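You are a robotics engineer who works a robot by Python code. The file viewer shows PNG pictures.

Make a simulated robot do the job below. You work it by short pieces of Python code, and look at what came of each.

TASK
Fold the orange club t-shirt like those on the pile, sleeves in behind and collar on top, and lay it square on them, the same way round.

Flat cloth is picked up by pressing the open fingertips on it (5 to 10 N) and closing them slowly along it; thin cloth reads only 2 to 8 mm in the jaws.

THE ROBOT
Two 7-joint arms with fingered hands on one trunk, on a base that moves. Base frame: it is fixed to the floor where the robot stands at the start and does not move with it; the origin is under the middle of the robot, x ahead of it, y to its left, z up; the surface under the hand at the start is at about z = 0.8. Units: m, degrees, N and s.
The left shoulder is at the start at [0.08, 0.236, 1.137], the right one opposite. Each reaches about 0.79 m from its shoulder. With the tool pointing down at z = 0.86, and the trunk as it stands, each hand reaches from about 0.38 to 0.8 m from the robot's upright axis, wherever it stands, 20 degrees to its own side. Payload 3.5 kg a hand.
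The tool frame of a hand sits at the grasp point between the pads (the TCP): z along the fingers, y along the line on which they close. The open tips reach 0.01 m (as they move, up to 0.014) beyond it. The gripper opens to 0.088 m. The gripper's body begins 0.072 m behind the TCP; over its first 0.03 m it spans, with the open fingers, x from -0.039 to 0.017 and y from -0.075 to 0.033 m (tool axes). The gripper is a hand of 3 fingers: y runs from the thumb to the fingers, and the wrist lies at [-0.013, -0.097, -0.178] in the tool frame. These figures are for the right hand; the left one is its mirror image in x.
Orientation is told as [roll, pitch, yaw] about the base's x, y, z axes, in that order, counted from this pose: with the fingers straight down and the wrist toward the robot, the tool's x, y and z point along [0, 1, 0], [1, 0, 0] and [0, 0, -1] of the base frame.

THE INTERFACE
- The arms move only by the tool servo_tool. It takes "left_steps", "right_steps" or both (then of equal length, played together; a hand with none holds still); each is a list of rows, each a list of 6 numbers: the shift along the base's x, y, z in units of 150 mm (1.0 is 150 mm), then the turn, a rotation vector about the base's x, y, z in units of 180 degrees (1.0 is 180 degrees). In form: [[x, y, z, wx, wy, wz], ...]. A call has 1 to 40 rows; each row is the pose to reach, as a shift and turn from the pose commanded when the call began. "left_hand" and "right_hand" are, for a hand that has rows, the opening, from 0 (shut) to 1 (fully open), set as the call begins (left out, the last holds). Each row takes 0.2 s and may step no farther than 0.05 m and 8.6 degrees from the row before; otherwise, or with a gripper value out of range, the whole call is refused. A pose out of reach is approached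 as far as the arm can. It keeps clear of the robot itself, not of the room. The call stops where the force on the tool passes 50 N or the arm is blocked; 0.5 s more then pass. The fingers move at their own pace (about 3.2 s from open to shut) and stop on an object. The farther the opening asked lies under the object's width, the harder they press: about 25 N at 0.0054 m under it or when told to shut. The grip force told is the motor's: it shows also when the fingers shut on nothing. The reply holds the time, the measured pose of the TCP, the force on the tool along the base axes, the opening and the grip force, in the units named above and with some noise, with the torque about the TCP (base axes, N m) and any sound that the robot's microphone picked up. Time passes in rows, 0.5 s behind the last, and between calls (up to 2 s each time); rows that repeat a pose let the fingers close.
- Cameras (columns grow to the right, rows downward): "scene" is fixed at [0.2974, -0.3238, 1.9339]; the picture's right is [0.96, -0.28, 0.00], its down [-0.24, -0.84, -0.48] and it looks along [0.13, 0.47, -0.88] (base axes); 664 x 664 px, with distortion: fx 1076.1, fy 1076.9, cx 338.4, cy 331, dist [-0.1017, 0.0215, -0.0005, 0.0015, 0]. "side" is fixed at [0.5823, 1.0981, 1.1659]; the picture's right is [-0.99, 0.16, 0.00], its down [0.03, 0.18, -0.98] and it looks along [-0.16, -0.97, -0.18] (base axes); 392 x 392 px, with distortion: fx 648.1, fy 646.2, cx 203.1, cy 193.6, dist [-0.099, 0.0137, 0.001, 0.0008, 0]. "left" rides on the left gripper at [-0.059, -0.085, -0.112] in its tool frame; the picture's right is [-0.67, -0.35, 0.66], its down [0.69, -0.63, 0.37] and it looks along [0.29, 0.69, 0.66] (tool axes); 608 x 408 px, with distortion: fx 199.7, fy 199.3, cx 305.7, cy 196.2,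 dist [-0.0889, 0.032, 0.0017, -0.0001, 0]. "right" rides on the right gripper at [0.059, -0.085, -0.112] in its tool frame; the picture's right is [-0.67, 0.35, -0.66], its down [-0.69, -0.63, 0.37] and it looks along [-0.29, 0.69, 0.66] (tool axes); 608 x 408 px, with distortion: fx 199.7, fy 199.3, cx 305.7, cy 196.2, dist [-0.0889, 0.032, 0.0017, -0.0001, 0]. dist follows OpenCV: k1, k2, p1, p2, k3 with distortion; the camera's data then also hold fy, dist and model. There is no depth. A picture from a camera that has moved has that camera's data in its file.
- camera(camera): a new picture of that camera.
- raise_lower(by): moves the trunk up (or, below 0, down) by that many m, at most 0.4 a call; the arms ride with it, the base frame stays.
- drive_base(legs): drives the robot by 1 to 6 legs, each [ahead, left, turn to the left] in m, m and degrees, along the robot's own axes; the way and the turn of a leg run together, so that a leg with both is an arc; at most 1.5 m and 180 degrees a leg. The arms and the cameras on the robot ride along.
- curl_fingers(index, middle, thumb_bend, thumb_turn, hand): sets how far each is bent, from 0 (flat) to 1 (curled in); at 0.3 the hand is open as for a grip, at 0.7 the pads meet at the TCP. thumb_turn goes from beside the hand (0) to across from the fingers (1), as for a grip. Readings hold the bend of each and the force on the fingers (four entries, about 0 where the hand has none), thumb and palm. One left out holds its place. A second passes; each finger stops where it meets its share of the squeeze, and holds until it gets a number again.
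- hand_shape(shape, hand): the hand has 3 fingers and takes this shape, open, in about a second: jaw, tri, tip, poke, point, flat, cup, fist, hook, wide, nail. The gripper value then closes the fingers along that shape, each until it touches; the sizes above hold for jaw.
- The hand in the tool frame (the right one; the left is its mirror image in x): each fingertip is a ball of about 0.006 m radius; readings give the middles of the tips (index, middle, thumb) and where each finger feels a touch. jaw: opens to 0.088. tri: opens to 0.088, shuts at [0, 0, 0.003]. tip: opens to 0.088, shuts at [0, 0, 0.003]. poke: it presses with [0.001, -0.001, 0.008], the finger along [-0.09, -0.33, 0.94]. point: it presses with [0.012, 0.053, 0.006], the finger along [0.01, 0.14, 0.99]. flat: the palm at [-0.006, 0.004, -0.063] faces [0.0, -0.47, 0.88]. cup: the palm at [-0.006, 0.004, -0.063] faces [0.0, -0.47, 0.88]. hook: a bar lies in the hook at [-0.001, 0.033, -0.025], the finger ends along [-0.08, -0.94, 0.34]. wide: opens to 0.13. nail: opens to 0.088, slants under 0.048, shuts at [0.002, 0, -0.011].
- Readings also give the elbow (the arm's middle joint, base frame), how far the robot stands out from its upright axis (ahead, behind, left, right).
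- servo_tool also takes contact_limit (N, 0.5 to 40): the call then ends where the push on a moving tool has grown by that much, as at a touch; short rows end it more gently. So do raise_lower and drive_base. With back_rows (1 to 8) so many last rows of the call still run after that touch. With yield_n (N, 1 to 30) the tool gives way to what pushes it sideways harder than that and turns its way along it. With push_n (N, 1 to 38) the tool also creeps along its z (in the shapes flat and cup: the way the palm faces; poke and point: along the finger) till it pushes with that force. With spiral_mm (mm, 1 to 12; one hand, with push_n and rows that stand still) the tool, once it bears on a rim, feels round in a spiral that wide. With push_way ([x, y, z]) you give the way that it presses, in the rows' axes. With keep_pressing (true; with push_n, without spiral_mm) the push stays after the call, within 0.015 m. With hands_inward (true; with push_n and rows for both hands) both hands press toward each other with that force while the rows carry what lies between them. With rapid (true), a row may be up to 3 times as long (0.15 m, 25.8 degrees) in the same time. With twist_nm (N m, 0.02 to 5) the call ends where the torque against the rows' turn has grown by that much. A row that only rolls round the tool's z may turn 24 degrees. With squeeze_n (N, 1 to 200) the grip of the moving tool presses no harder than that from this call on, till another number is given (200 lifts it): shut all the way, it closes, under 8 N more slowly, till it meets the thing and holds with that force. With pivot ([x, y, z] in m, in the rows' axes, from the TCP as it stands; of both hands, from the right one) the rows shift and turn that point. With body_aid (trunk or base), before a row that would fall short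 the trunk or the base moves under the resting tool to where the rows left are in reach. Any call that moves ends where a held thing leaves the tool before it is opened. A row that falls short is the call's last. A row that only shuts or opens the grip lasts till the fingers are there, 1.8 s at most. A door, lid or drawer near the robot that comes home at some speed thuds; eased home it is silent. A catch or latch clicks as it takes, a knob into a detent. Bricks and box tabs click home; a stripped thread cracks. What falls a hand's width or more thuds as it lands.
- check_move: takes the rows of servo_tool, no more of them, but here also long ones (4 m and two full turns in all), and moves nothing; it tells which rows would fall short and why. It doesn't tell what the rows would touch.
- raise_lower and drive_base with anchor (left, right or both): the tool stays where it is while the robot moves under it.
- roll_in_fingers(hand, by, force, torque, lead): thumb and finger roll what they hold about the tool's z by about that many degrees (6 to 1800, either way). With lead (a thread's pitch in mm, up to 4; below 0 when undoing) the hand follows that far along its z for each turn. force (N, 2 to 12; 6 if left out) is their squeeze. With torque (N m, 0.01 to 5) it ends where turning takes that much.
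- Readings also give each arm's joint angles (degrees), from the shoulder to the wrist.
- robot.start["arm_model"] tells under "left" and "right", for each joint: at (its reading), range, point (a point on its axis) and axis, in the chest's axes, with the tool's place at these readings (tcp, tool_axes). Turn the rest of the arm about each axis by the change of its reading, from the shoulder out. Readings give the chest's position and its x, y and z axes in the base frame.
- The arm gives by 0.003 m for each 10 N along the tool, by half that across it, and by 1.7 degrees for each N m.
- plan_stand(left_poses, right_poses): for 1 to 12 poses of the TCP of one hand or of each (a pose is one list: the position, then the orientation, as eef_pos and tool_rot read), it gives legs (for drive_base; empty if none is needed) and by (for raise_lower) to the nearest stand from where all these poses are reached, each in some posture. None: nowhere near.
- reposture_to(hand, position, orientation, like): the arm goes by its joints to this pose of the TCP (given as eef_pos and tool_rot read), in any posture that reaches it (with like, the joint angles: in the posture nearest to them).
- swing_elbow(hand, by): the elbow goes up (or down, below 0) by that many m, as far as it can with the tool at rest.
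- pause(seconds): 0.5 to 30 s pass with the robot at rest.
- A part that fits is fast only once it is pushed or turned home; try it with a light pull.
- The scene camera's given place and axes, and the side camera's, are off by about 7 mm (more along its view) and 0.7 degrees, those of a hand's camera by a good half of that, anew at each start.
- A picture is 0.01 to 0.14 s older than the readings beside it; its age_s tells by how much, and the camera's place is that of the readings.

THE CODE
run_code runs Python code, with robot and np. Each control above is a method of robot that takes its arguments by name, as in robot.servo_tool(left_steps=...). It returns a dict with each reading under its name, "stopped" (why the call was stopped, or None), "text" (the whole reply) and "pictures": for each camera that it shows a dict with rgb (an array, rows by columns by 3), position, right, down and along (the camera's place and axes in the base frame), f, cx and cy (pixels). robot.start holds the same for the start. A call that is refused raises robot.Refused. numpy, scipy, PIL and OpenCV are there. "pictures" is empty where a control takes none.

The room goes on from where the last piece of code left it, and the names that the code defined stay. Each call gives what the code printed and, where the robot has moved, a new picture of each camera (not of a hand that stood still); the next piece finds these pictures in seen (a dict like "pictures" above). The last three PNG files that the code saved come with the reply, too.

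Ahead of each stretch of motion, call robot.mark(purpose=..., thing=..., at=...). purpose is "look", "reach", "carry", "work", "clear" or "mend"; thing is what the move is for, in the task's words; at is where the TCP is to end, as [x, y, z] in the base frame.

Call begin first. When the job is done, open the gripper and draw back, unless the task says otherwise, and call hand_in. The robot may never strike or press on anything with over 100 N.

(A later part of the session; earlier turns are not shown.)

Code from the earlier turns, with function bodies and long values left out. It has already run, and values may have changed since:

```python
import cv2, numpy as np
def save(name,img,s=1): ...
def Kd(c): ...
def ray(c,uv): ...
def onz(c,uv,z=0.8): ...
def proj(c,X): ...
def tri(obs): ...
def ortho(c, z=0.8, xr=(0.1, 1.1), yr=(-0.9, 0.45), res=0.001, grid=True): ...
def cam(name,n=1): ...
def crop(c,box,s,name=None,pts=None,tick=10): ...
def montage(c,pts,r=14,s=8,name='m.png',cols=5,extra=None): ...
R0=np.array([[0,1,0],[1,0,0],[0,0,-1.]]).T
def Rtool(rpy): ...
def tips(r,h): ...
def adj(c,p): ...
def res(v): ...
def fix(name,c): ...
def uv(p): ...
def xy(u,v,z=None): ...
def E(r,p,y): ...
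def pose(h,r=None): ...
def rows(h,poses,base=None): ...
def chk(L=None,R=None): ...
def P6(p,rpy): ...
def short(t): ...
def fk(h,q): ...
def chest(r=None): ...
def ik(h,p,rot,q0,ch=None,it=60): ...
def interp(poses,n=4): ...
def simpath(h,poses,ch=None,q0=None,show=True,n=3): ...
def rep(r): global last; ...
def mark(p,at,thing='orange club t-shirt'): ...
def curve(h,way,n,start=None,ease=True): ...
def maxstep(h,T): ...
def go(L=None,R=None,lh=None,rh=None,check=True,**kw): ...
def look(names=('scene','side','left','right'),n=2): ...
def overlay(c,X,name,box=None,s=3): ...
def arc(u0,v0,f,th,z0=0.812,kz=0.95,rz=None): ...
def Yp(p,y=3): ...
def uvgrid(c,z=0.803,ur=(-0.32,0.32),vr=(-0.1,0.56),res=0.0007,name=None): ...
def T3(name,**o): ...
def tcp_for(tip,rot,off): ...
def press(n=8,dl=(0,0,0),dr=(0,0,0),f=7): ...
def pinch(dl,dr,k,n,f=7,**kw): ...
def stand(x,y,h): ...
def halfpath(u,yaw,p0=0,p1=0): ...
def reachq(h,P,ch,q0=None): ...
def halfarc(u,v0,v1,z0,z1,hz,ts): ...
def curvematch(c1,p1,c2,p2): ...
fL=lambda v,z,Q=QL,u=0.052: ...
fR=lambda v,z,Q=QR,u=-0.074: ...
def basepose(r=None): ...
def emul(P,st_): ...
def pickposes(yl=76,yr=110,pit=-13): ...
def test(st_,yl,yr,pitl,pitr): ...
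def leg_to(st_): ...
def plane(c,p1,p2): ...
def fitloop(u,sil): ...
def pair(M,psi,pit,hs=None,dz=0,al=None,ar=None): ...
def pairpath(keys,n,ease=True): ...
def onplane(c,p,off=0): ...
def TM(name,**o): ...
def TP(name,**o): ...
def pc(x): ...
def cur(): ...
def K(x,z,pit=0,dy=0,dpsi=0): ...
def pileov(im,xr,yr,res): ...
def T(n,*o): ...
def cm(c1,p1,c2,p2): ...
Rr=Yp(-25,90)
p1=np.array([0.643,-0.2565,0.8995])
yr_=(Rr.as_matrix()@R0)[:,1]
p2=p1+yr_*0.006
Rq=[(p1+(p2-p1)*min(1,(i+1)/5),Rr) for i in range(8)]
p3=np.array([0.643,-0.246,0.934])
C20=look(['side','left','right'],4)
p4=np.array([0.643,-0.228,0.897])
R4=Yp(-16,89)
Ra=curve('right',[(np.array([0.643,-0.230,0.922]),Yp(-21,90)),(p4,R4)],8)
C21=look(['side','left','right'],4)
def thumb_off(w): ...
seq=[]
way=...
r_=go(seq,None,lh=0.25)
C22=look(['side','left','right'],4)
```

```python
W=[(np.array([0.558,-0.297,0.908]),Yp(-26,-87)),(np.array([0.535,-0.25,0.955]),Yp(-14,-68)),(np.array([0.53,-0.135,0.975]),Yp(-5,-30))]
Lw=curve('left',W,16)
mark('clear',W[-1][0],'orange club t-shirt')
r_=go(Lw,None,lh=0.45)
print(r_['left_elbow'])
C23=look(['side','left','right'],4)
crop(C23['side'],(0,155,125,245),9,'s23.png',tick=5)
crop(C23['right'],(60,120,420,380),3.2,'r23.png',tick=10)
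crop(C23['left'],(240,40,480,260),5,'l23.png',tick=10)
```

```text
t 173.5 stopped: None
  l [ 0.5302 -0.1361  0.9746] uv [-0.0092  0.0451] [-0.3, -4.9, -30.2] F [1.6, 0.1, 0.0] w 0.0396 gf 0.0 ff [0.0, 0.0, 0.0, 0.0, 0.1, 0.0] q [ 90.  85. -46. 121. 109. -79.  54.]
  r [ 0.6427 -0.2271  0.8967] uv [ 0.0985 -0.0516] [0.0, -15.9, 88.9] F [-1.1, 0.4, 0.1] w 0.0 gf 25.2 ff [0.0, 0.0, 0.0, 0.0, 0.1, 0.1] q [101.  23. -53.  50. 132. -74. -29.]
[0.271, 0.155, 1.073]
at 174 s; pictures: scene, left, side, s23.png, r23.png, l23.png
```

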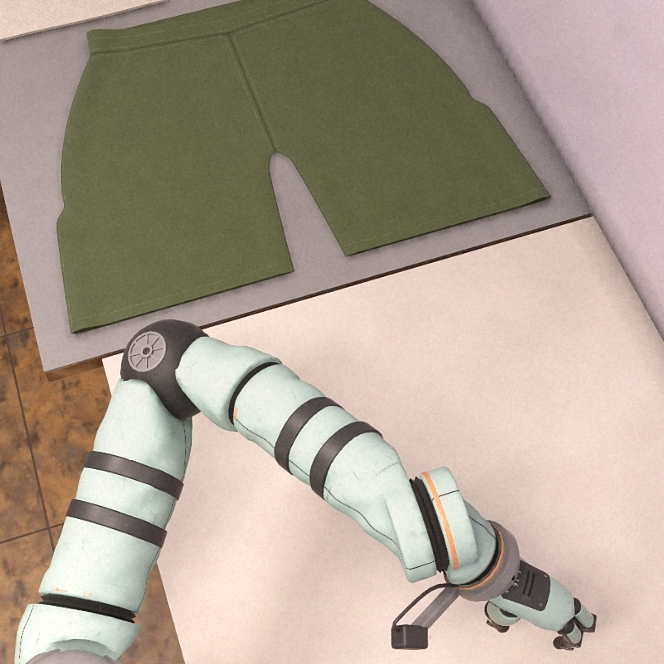

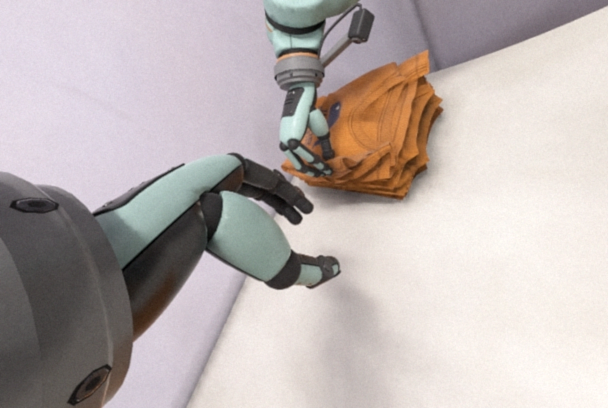

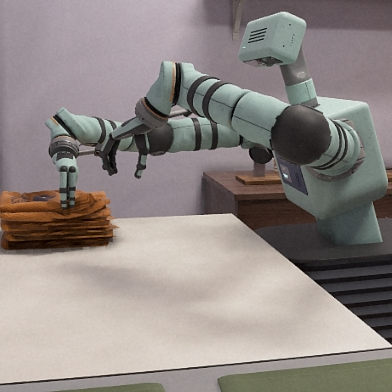

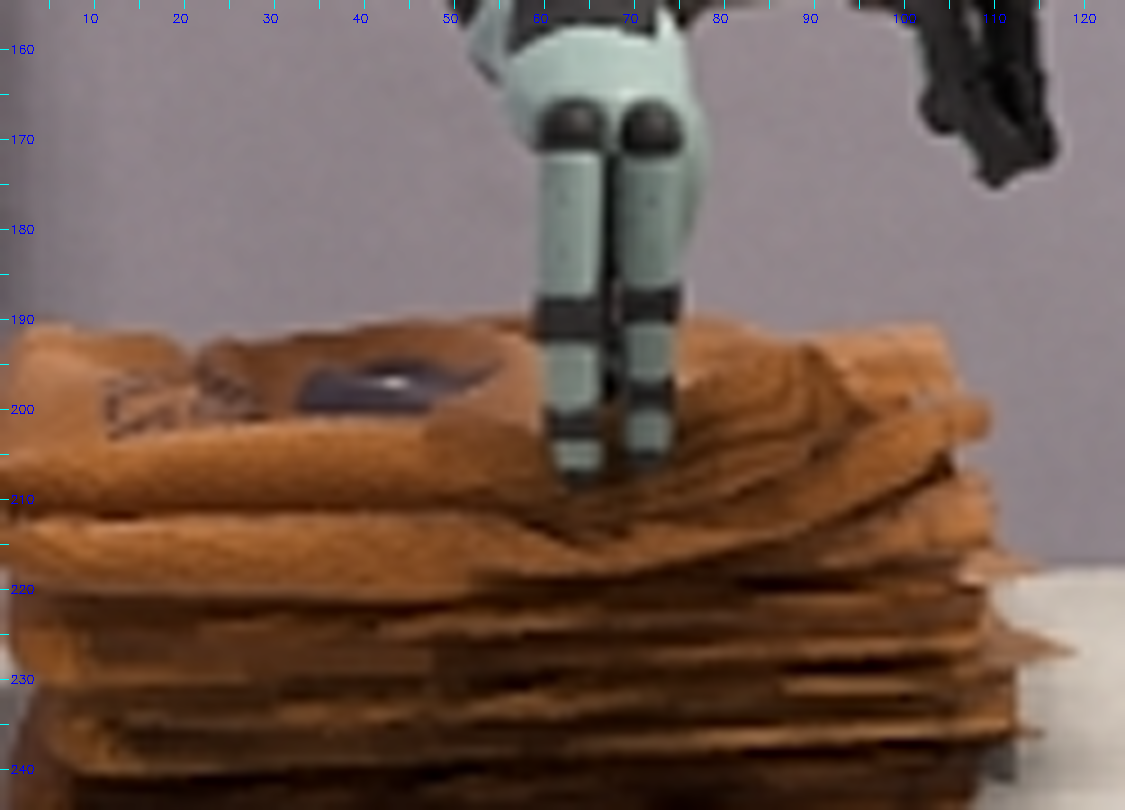

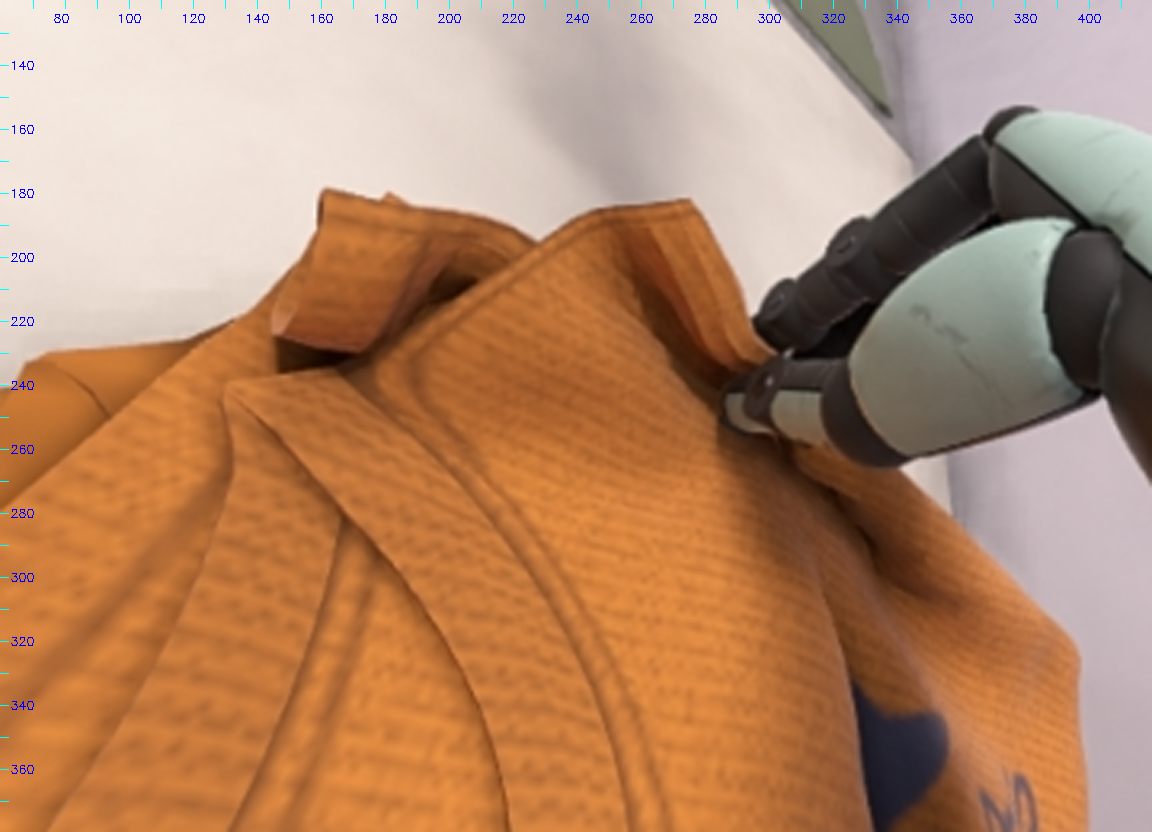

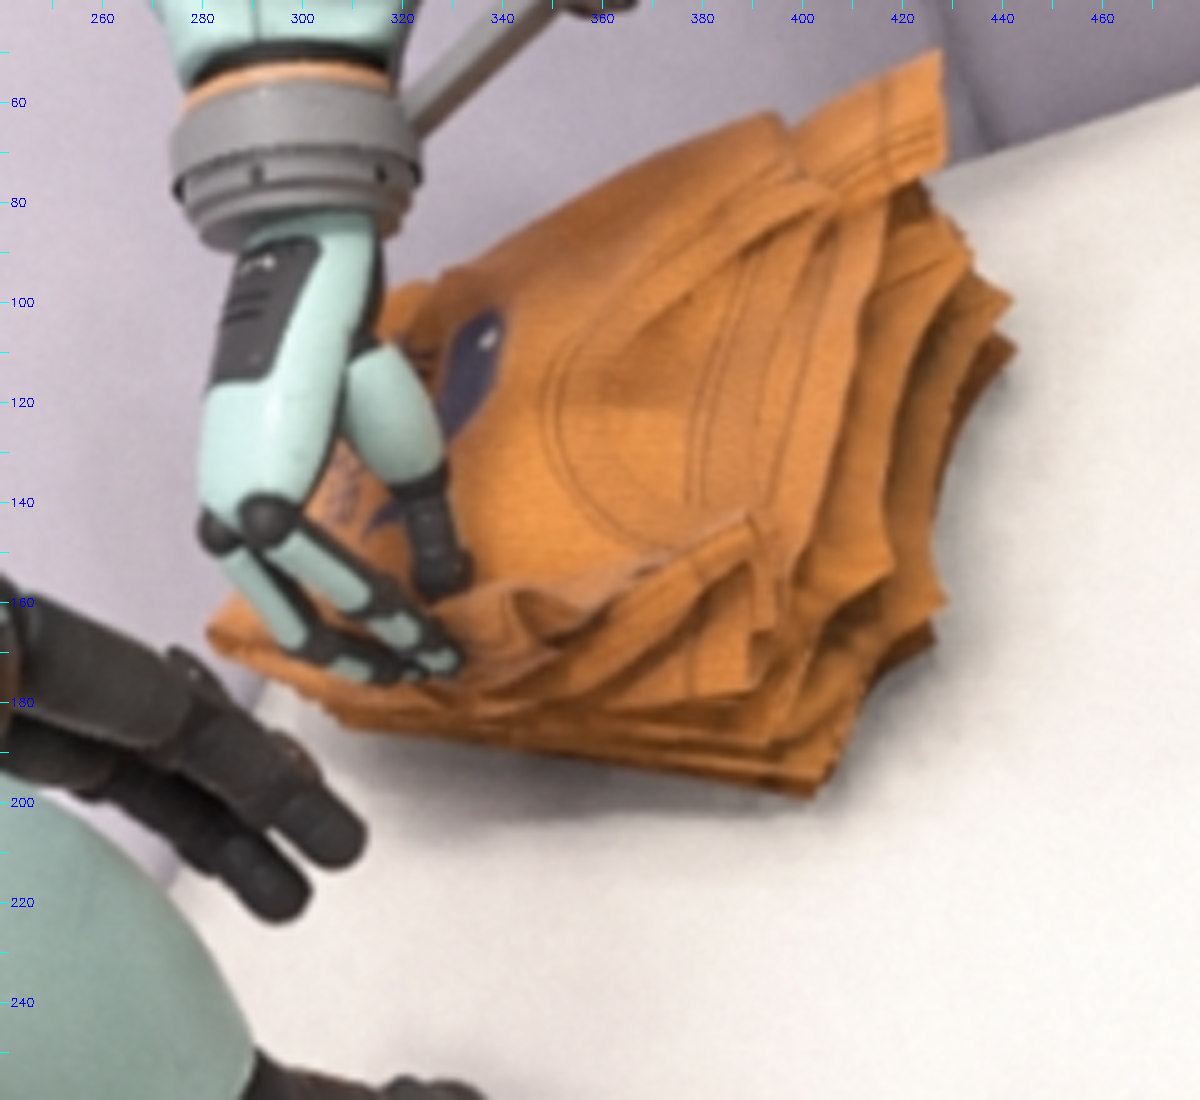

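```python
seq=[]
way=[(-0.238,0.891,-17,0.005),(-0.238,0.891,-19,0.010),(-0.237,0.891,-21,0.015),(-0.234,0.891,-23,0.02),(-0.228,0.891,-24,0.025),(-0.221,0.891,-25,0.026),(-0.215,0.892,-25,0.026),(-0.211,0.897,-25,0.026),(-0.212,0.908,-24,0.026),(-0.220,0.922,-22,0.026),(-0.235,0.934,-20,0.026)]
for i,(y,z,pi,w) in enumerate(way):
    Rk=Yp(pi,88-0.6*i); seq.append((tcp_for([0.642-0.001*i,y,z],Rk,thumb_off(w)),Rk))
mark('mend',seq[-1][0],'left edge of the orange club t-shirt')
r_=go(None,seq,rh=0.3)
print(tips(r_,'right').round(4))
C24=look(['side','left','right'],4)
crop(C24['side'],(0,155,125,245),9,'s24.png',tick=5)
crop(C24['right'],(60,170,420,408),3.2,'r24.png',tick=10)
crop(C24['left'],(260,40,460,220),6,'l24.png',tick=10)
```

```text
t 176.2 stopped: None
  l [ 0.5298 -0.1359  0.9749] uv [-0.0096  0.0454] [-0.2, -5.0, -30.2] F [0.8, 0.7, 0.0] w 0.0396 gf 0.0 ff [0.1, 0.0, 0.0, 0.0, 0.1, 0.0] q [ 90.  86. -46. 121. 109. -78.  54.]
  r [ 0.6343 -0.2189  0.9425] uv [ 0.0905 -0.0429] [-0.2, -19.9, 82.1] F [-0.8, 0.3, -1.8] w 0.0266 gf 0.1 ff [0.0, 0.1, 0.0, 0.0, 0.0, 0.1] q [102.  29. -56.  62. 126. -63. -18.]
[[ 0.6316 -0.1991  0.9461]
 [ 0.6463 -0.201   0.9458]
 [ 0.6319 -0.2366  0.9326]]
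at 176 s; pictures: scene, right, side, s24.png, r24.png, l24.png
```

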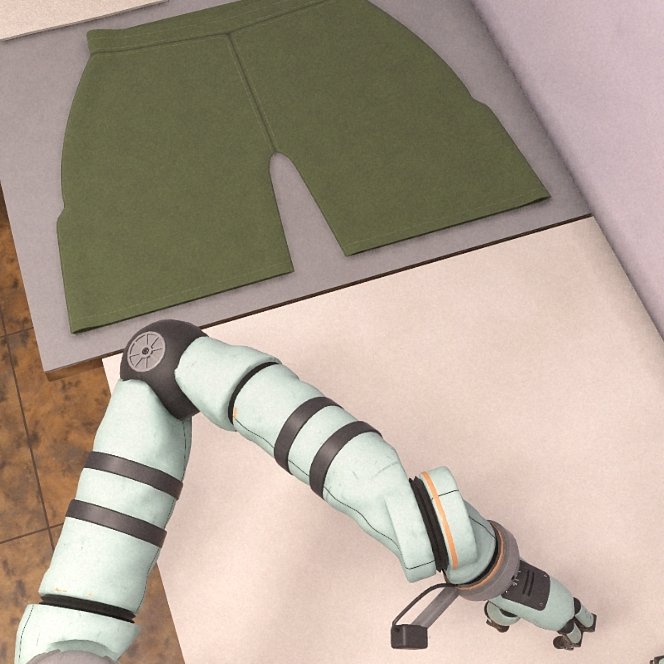

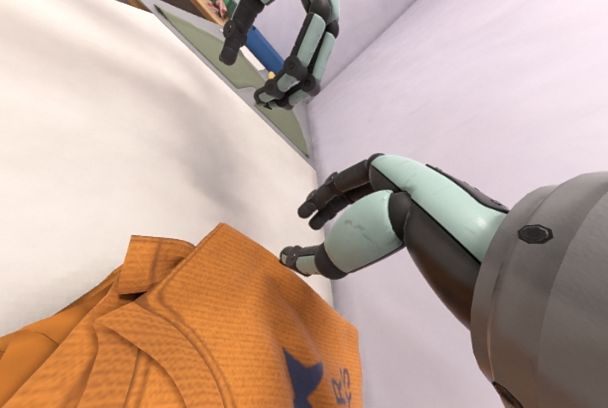

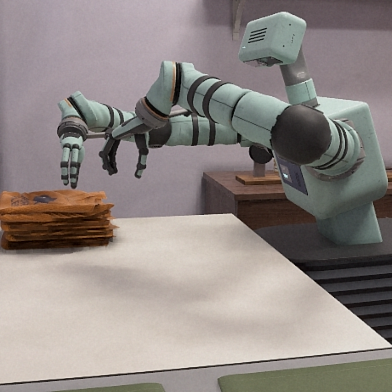

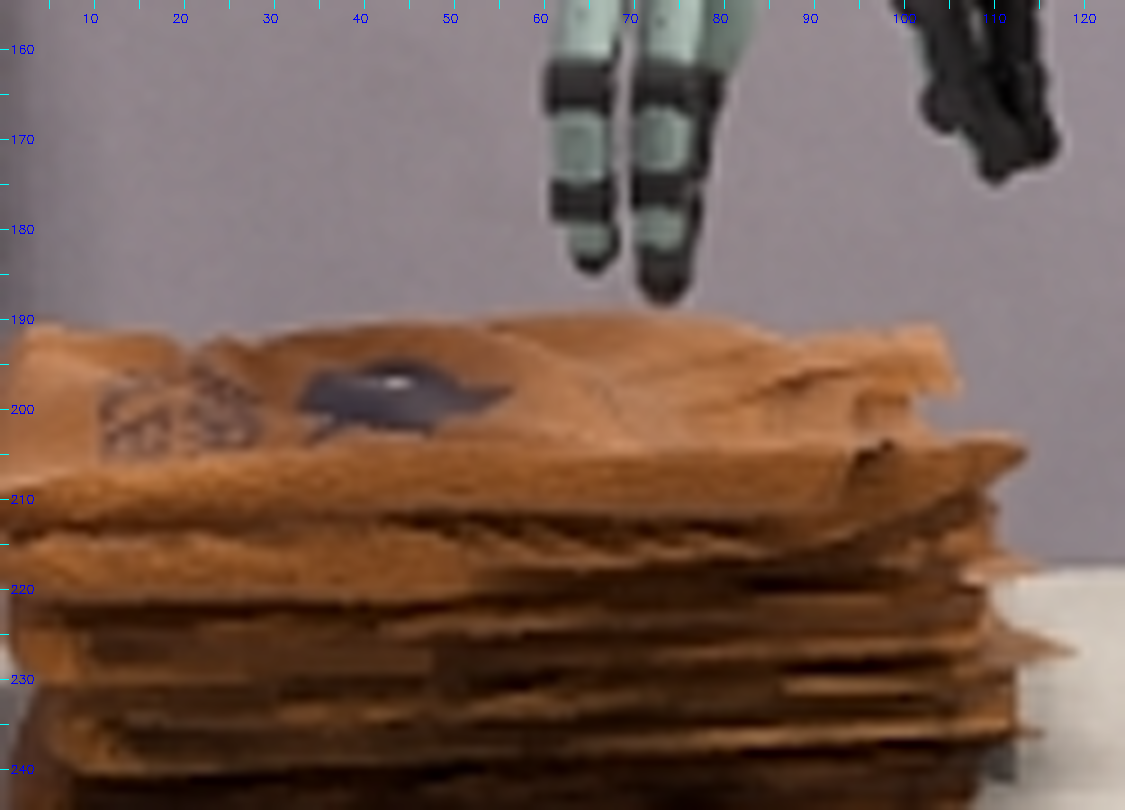

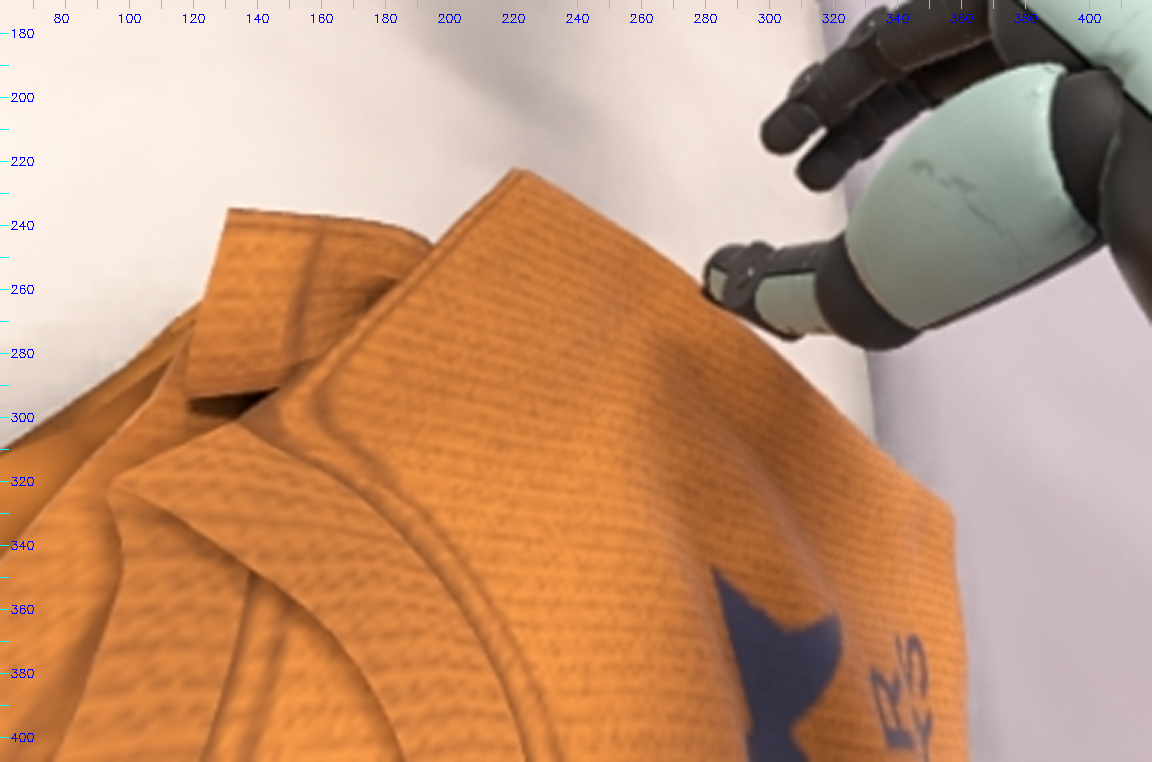

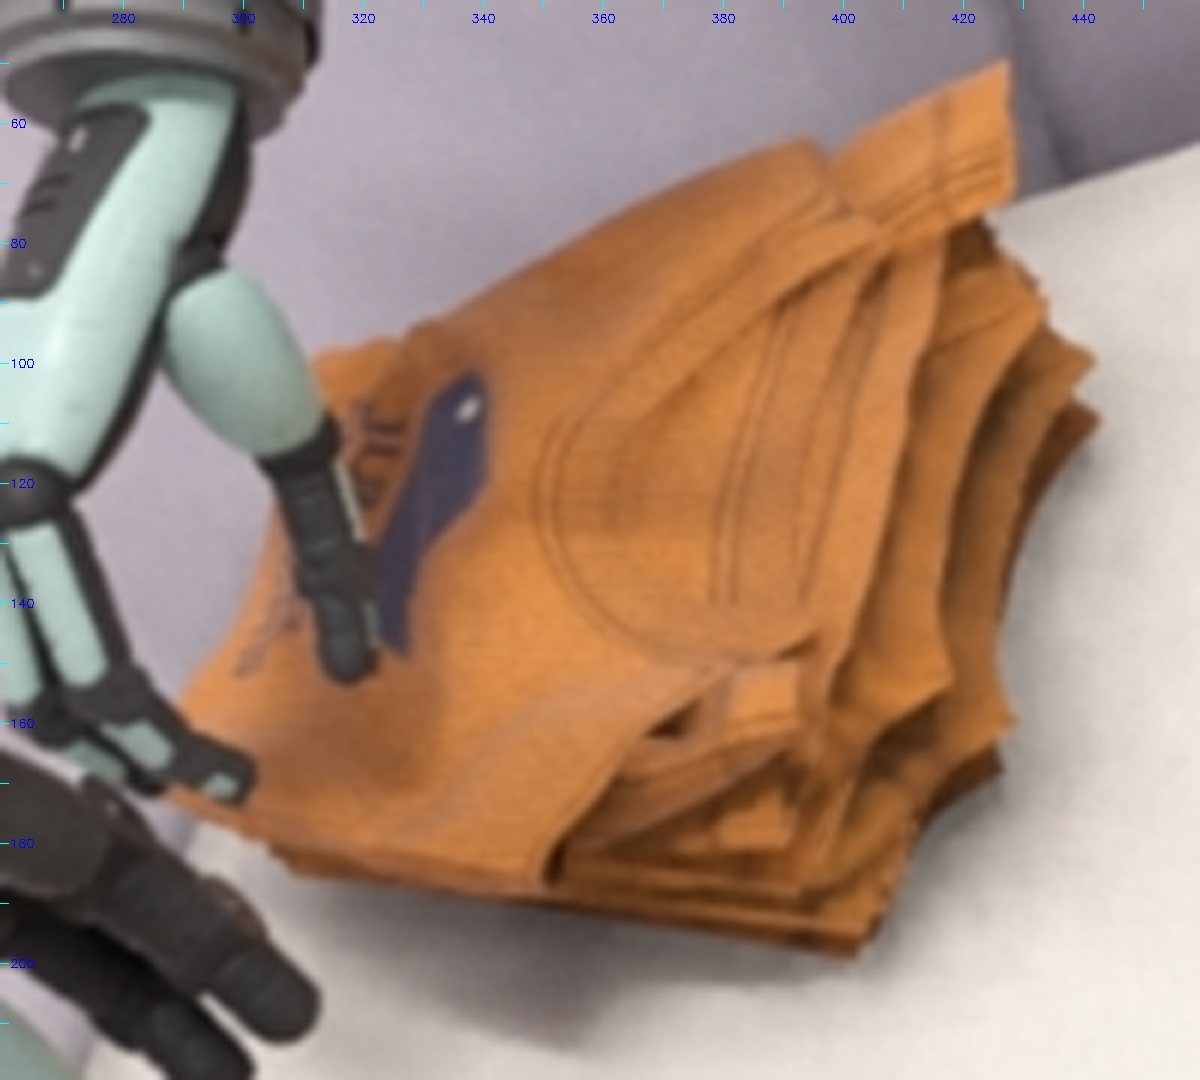

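```python
l,r,s=C24['left'],C24['right'],C24['side']
T('L shoulder',(l,(351,181)),(r,(221,222.5)))
T('L shoulder3',(l,(351,181)),(r,(221,222.5)),(s,(94,205)))
T('flap tip',(l,(393,161)),(r,(131,235)),(s,(113.5,204.5)))
T('L collar tip',(l,(396,145)),(r,(95,320)))
T('far L',(r,(357,330)),(l,(285,170)))
print('R shoulder now',onz(l,[(394,62)],0.876).round(3),'R hem',onz(l,[(427,50)],0.876).round(3))
print('upper left edge',onz(r,[(221,222.5),(260,247),(300,277),(330,305),(357,330)],0.892).round(3))
```

```text
L shoulder [ 0.5882 -0.2125  0.8982] [0.0009, 0.0009]
L shoulder3 [ 0.5894 -0.212   0.8963] [0.0015, 0.0016, 0.0014]
flap tip [ 0.5493 -0.249   0.8877] [0.0005, 0.0005, 0.0005]
L collar tip [ 0.5648 -0.2837  0.8713] [0.0011, 0.0011]
far L [ 0.7899 -0.2247  0.8813] [0.004, 0.004]
R shoulder now [[ 0.628 -0.451  0.876]] R hem [[ 0.575 -0.45   0.876]]
upper left edge [[ 0.591 -0.206  0.892]
 [ 0.632 -0.204  0.892]
 [ 0.685 -0.208  0.892]
 [ 0.731 -0.219  0.892]
 [ 0.779 -0.23   0.892]]
at 176 s; pictures: none, as the robot has not moved
```

```python
pR=np.array([0.585,-0.47,1.035]); pL=np.array([0.545,-0.15,1.035])
Rw=curve('right',[(np.array([0.615,-0.32,1.0]),Yp(-10,58)),(pR,Yp(0,28))],15)
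Lw=curve('left',[(pL,Yp(0,-23))],15)
mark('clear',pR,'orange club t-shirt')
r_=go(Lw,Rw,lh=1.0,rh=1.0)
C25=look(['side','left','right'],5)
xr=(0.48,0.86);yr=(-0.52,-0.14)
a=pileov(ortho(C25['left'],0.882,xr,yr,0.0006),xr,yr,0.0006)
b=pileov(ortho(C25['right'],0.882,xr,yr,0.0006),xr,yr,0.0006)
s_=crop(C25['side'],(0,175,140,260),6)
o=np.concatenate([a,b],1)
s2=np.zeros((s_.shape[0],o.shape[1],3),np.uint8);s2[:,:s_.shape[1]]=s_
save('o25.png',np.concatenate([o,s2],0))
crop(C25['left'],(280,40,500,240),5,'l25.png')
crop(C25['right'],(80,50,310,250),5,'r25.png')
```

```text
t 180.1 stopped: None
  l [ 0.5449 -0.1505  1.0353] uv [0.0048 0.03  ] [-0.2, 0.1, -22.9] F [-1.7, 0.6, -1.7] w 0.0832 gf 0.1 ff [0.1, 0.1, 0.0, 0.0, 0.1, 0.0] q [106.  77. -52. 110. 120. -97.  67.]
  r [ 0.5846 -0.4703  1.0354] uv [ 0.0278 -0.2914] [0.1, -0.4, 28.0] F [-0.2, 0.5, 0.1] w 0.0877 gf 0.1 ff [0.0, 0.1, 0.0, 0.0, 0.0, 0.1] q [123.  73. -76. 101. 118. -82.  56.]
at 180 s; pictures: scene, right, left, side, o25.png, l25.png, r25.png
```

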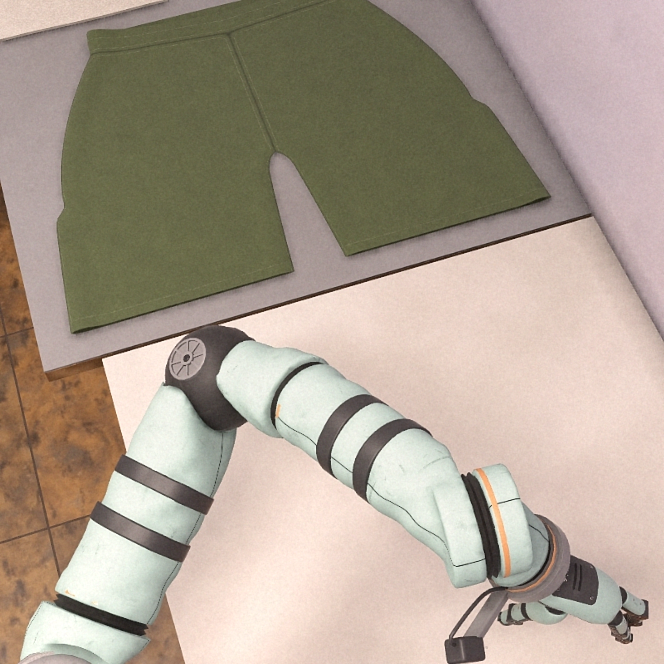

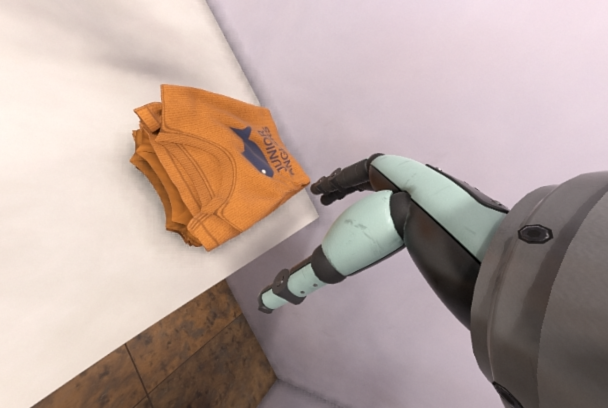

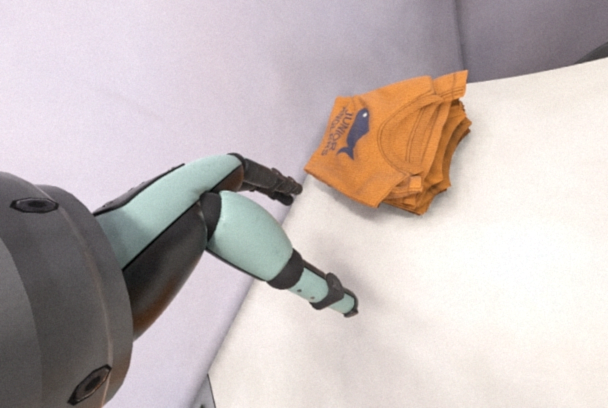

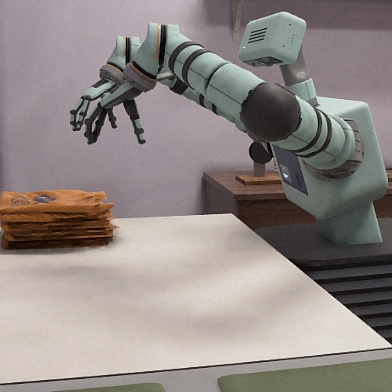

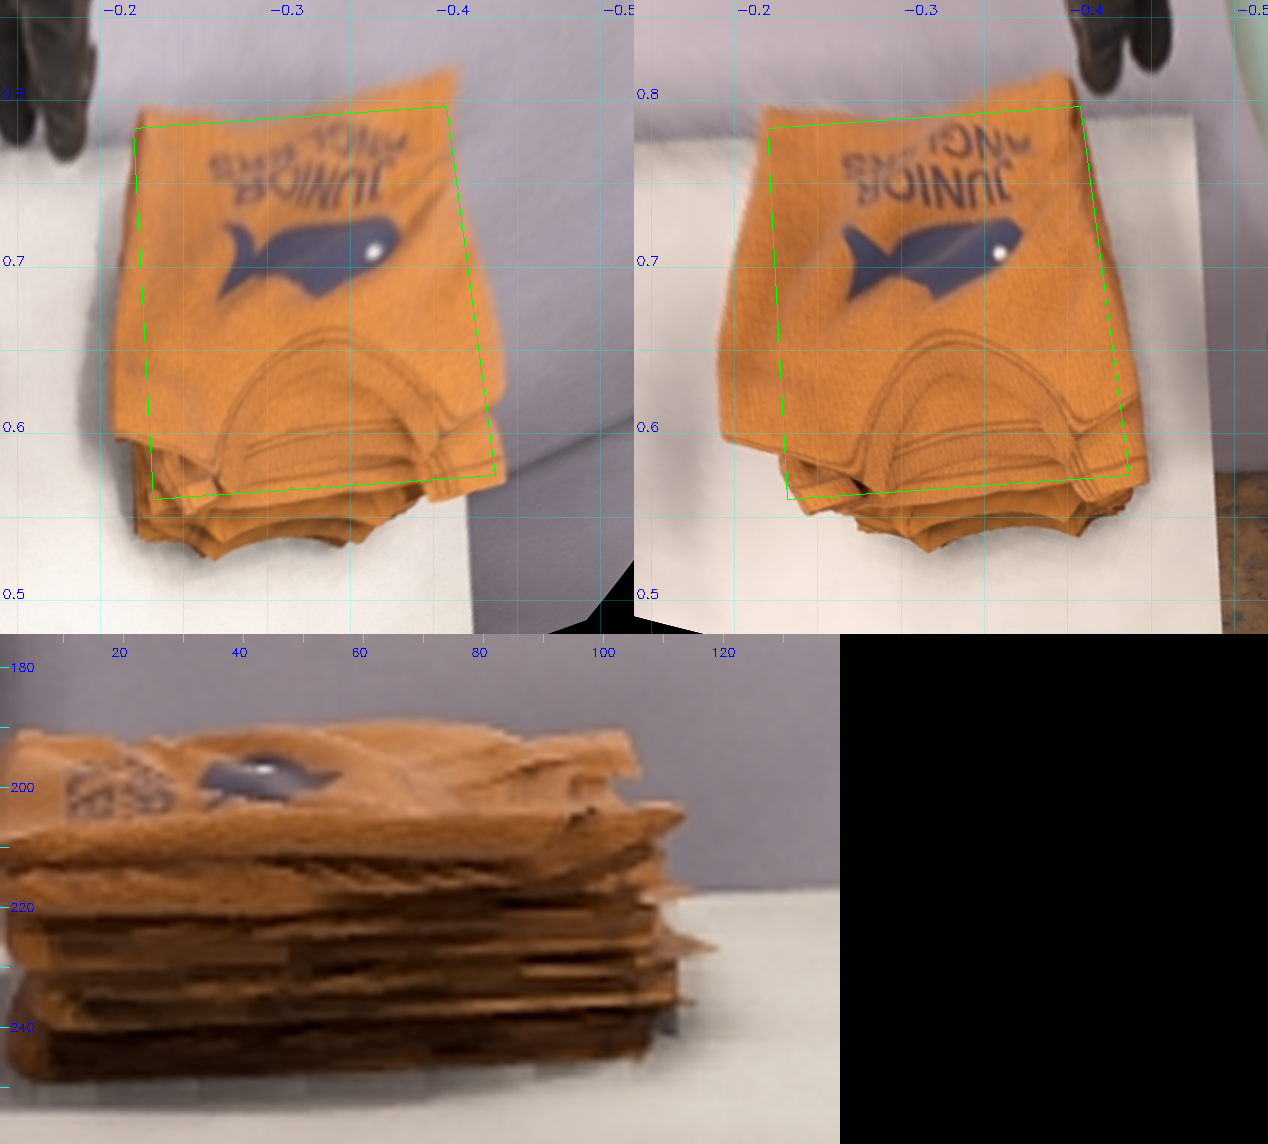

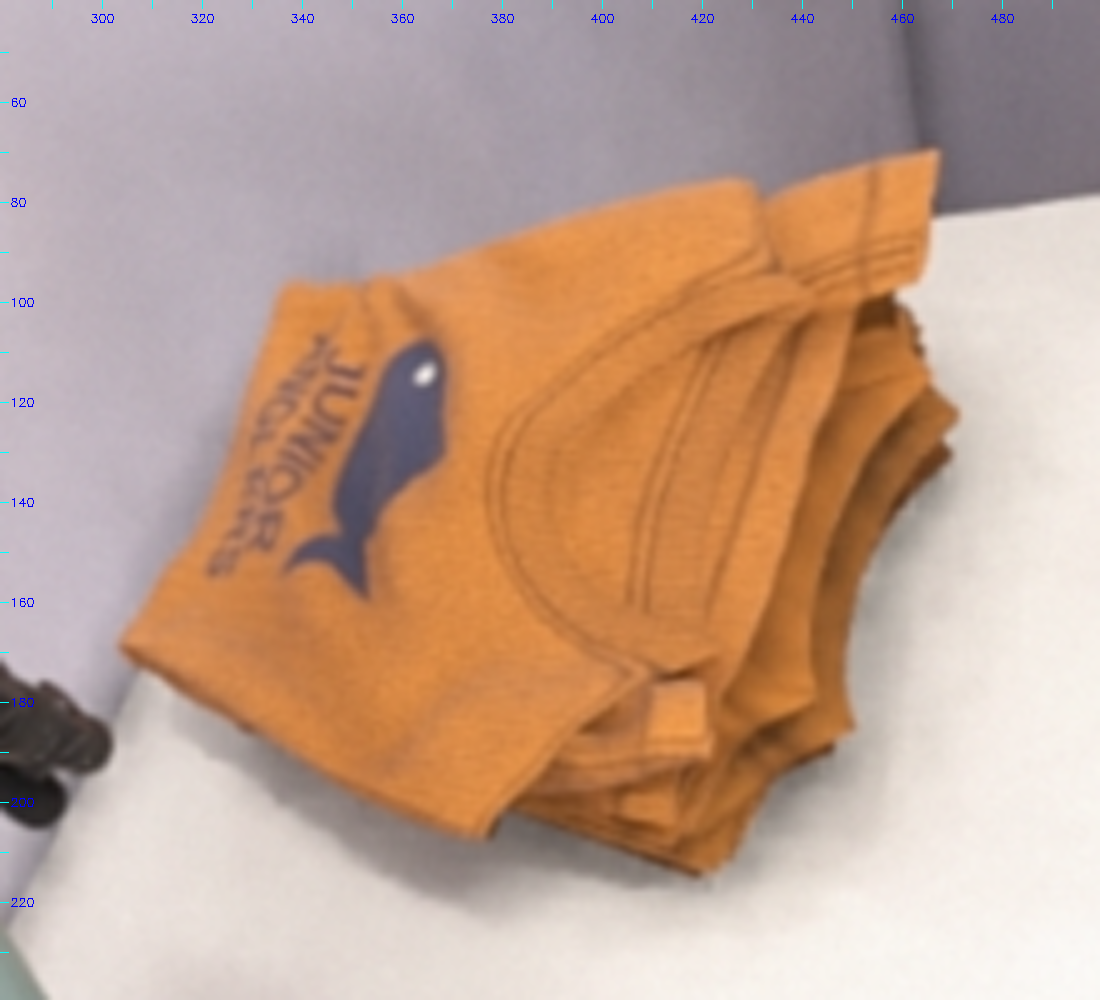

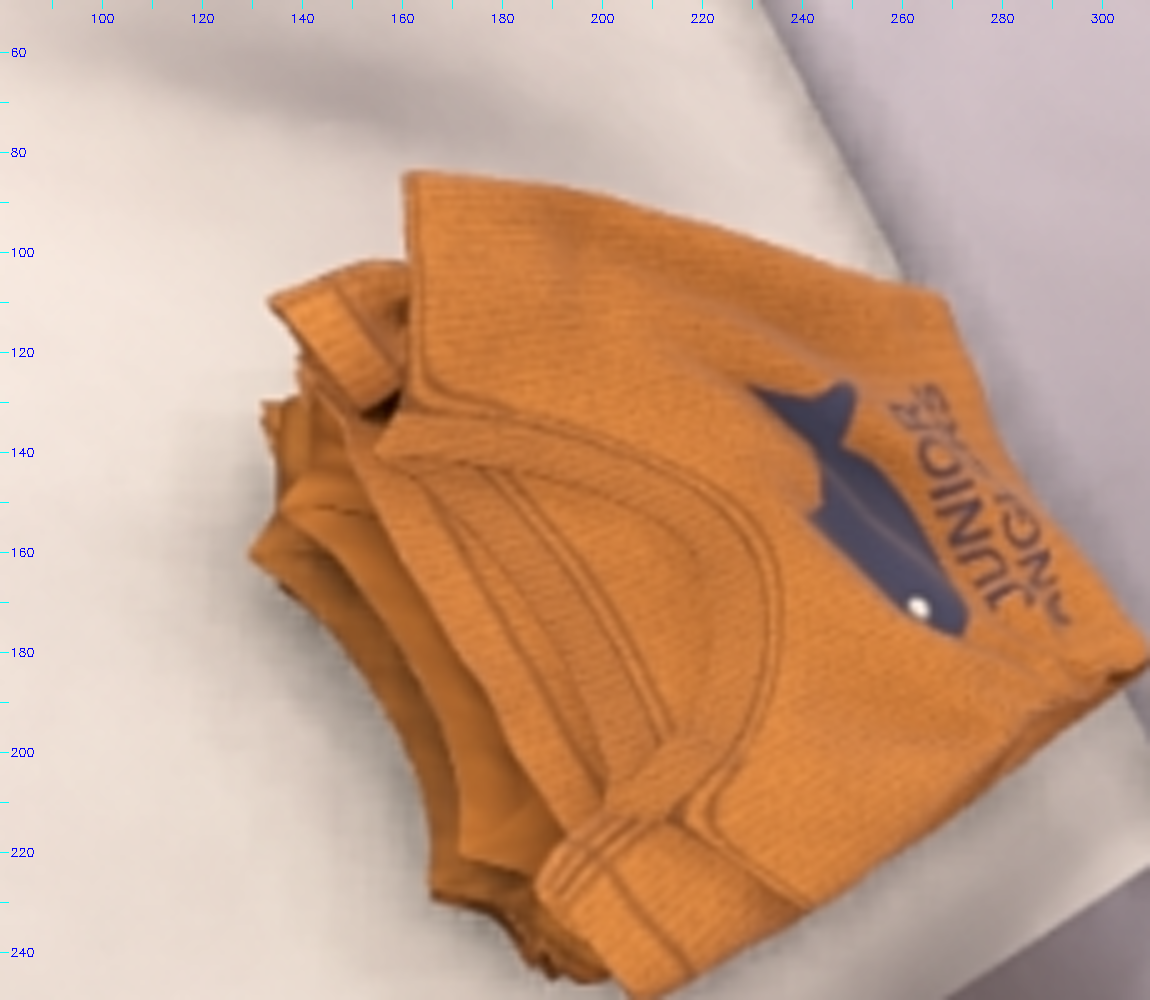

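Request:
hand_in()

```text
Handed in.
```

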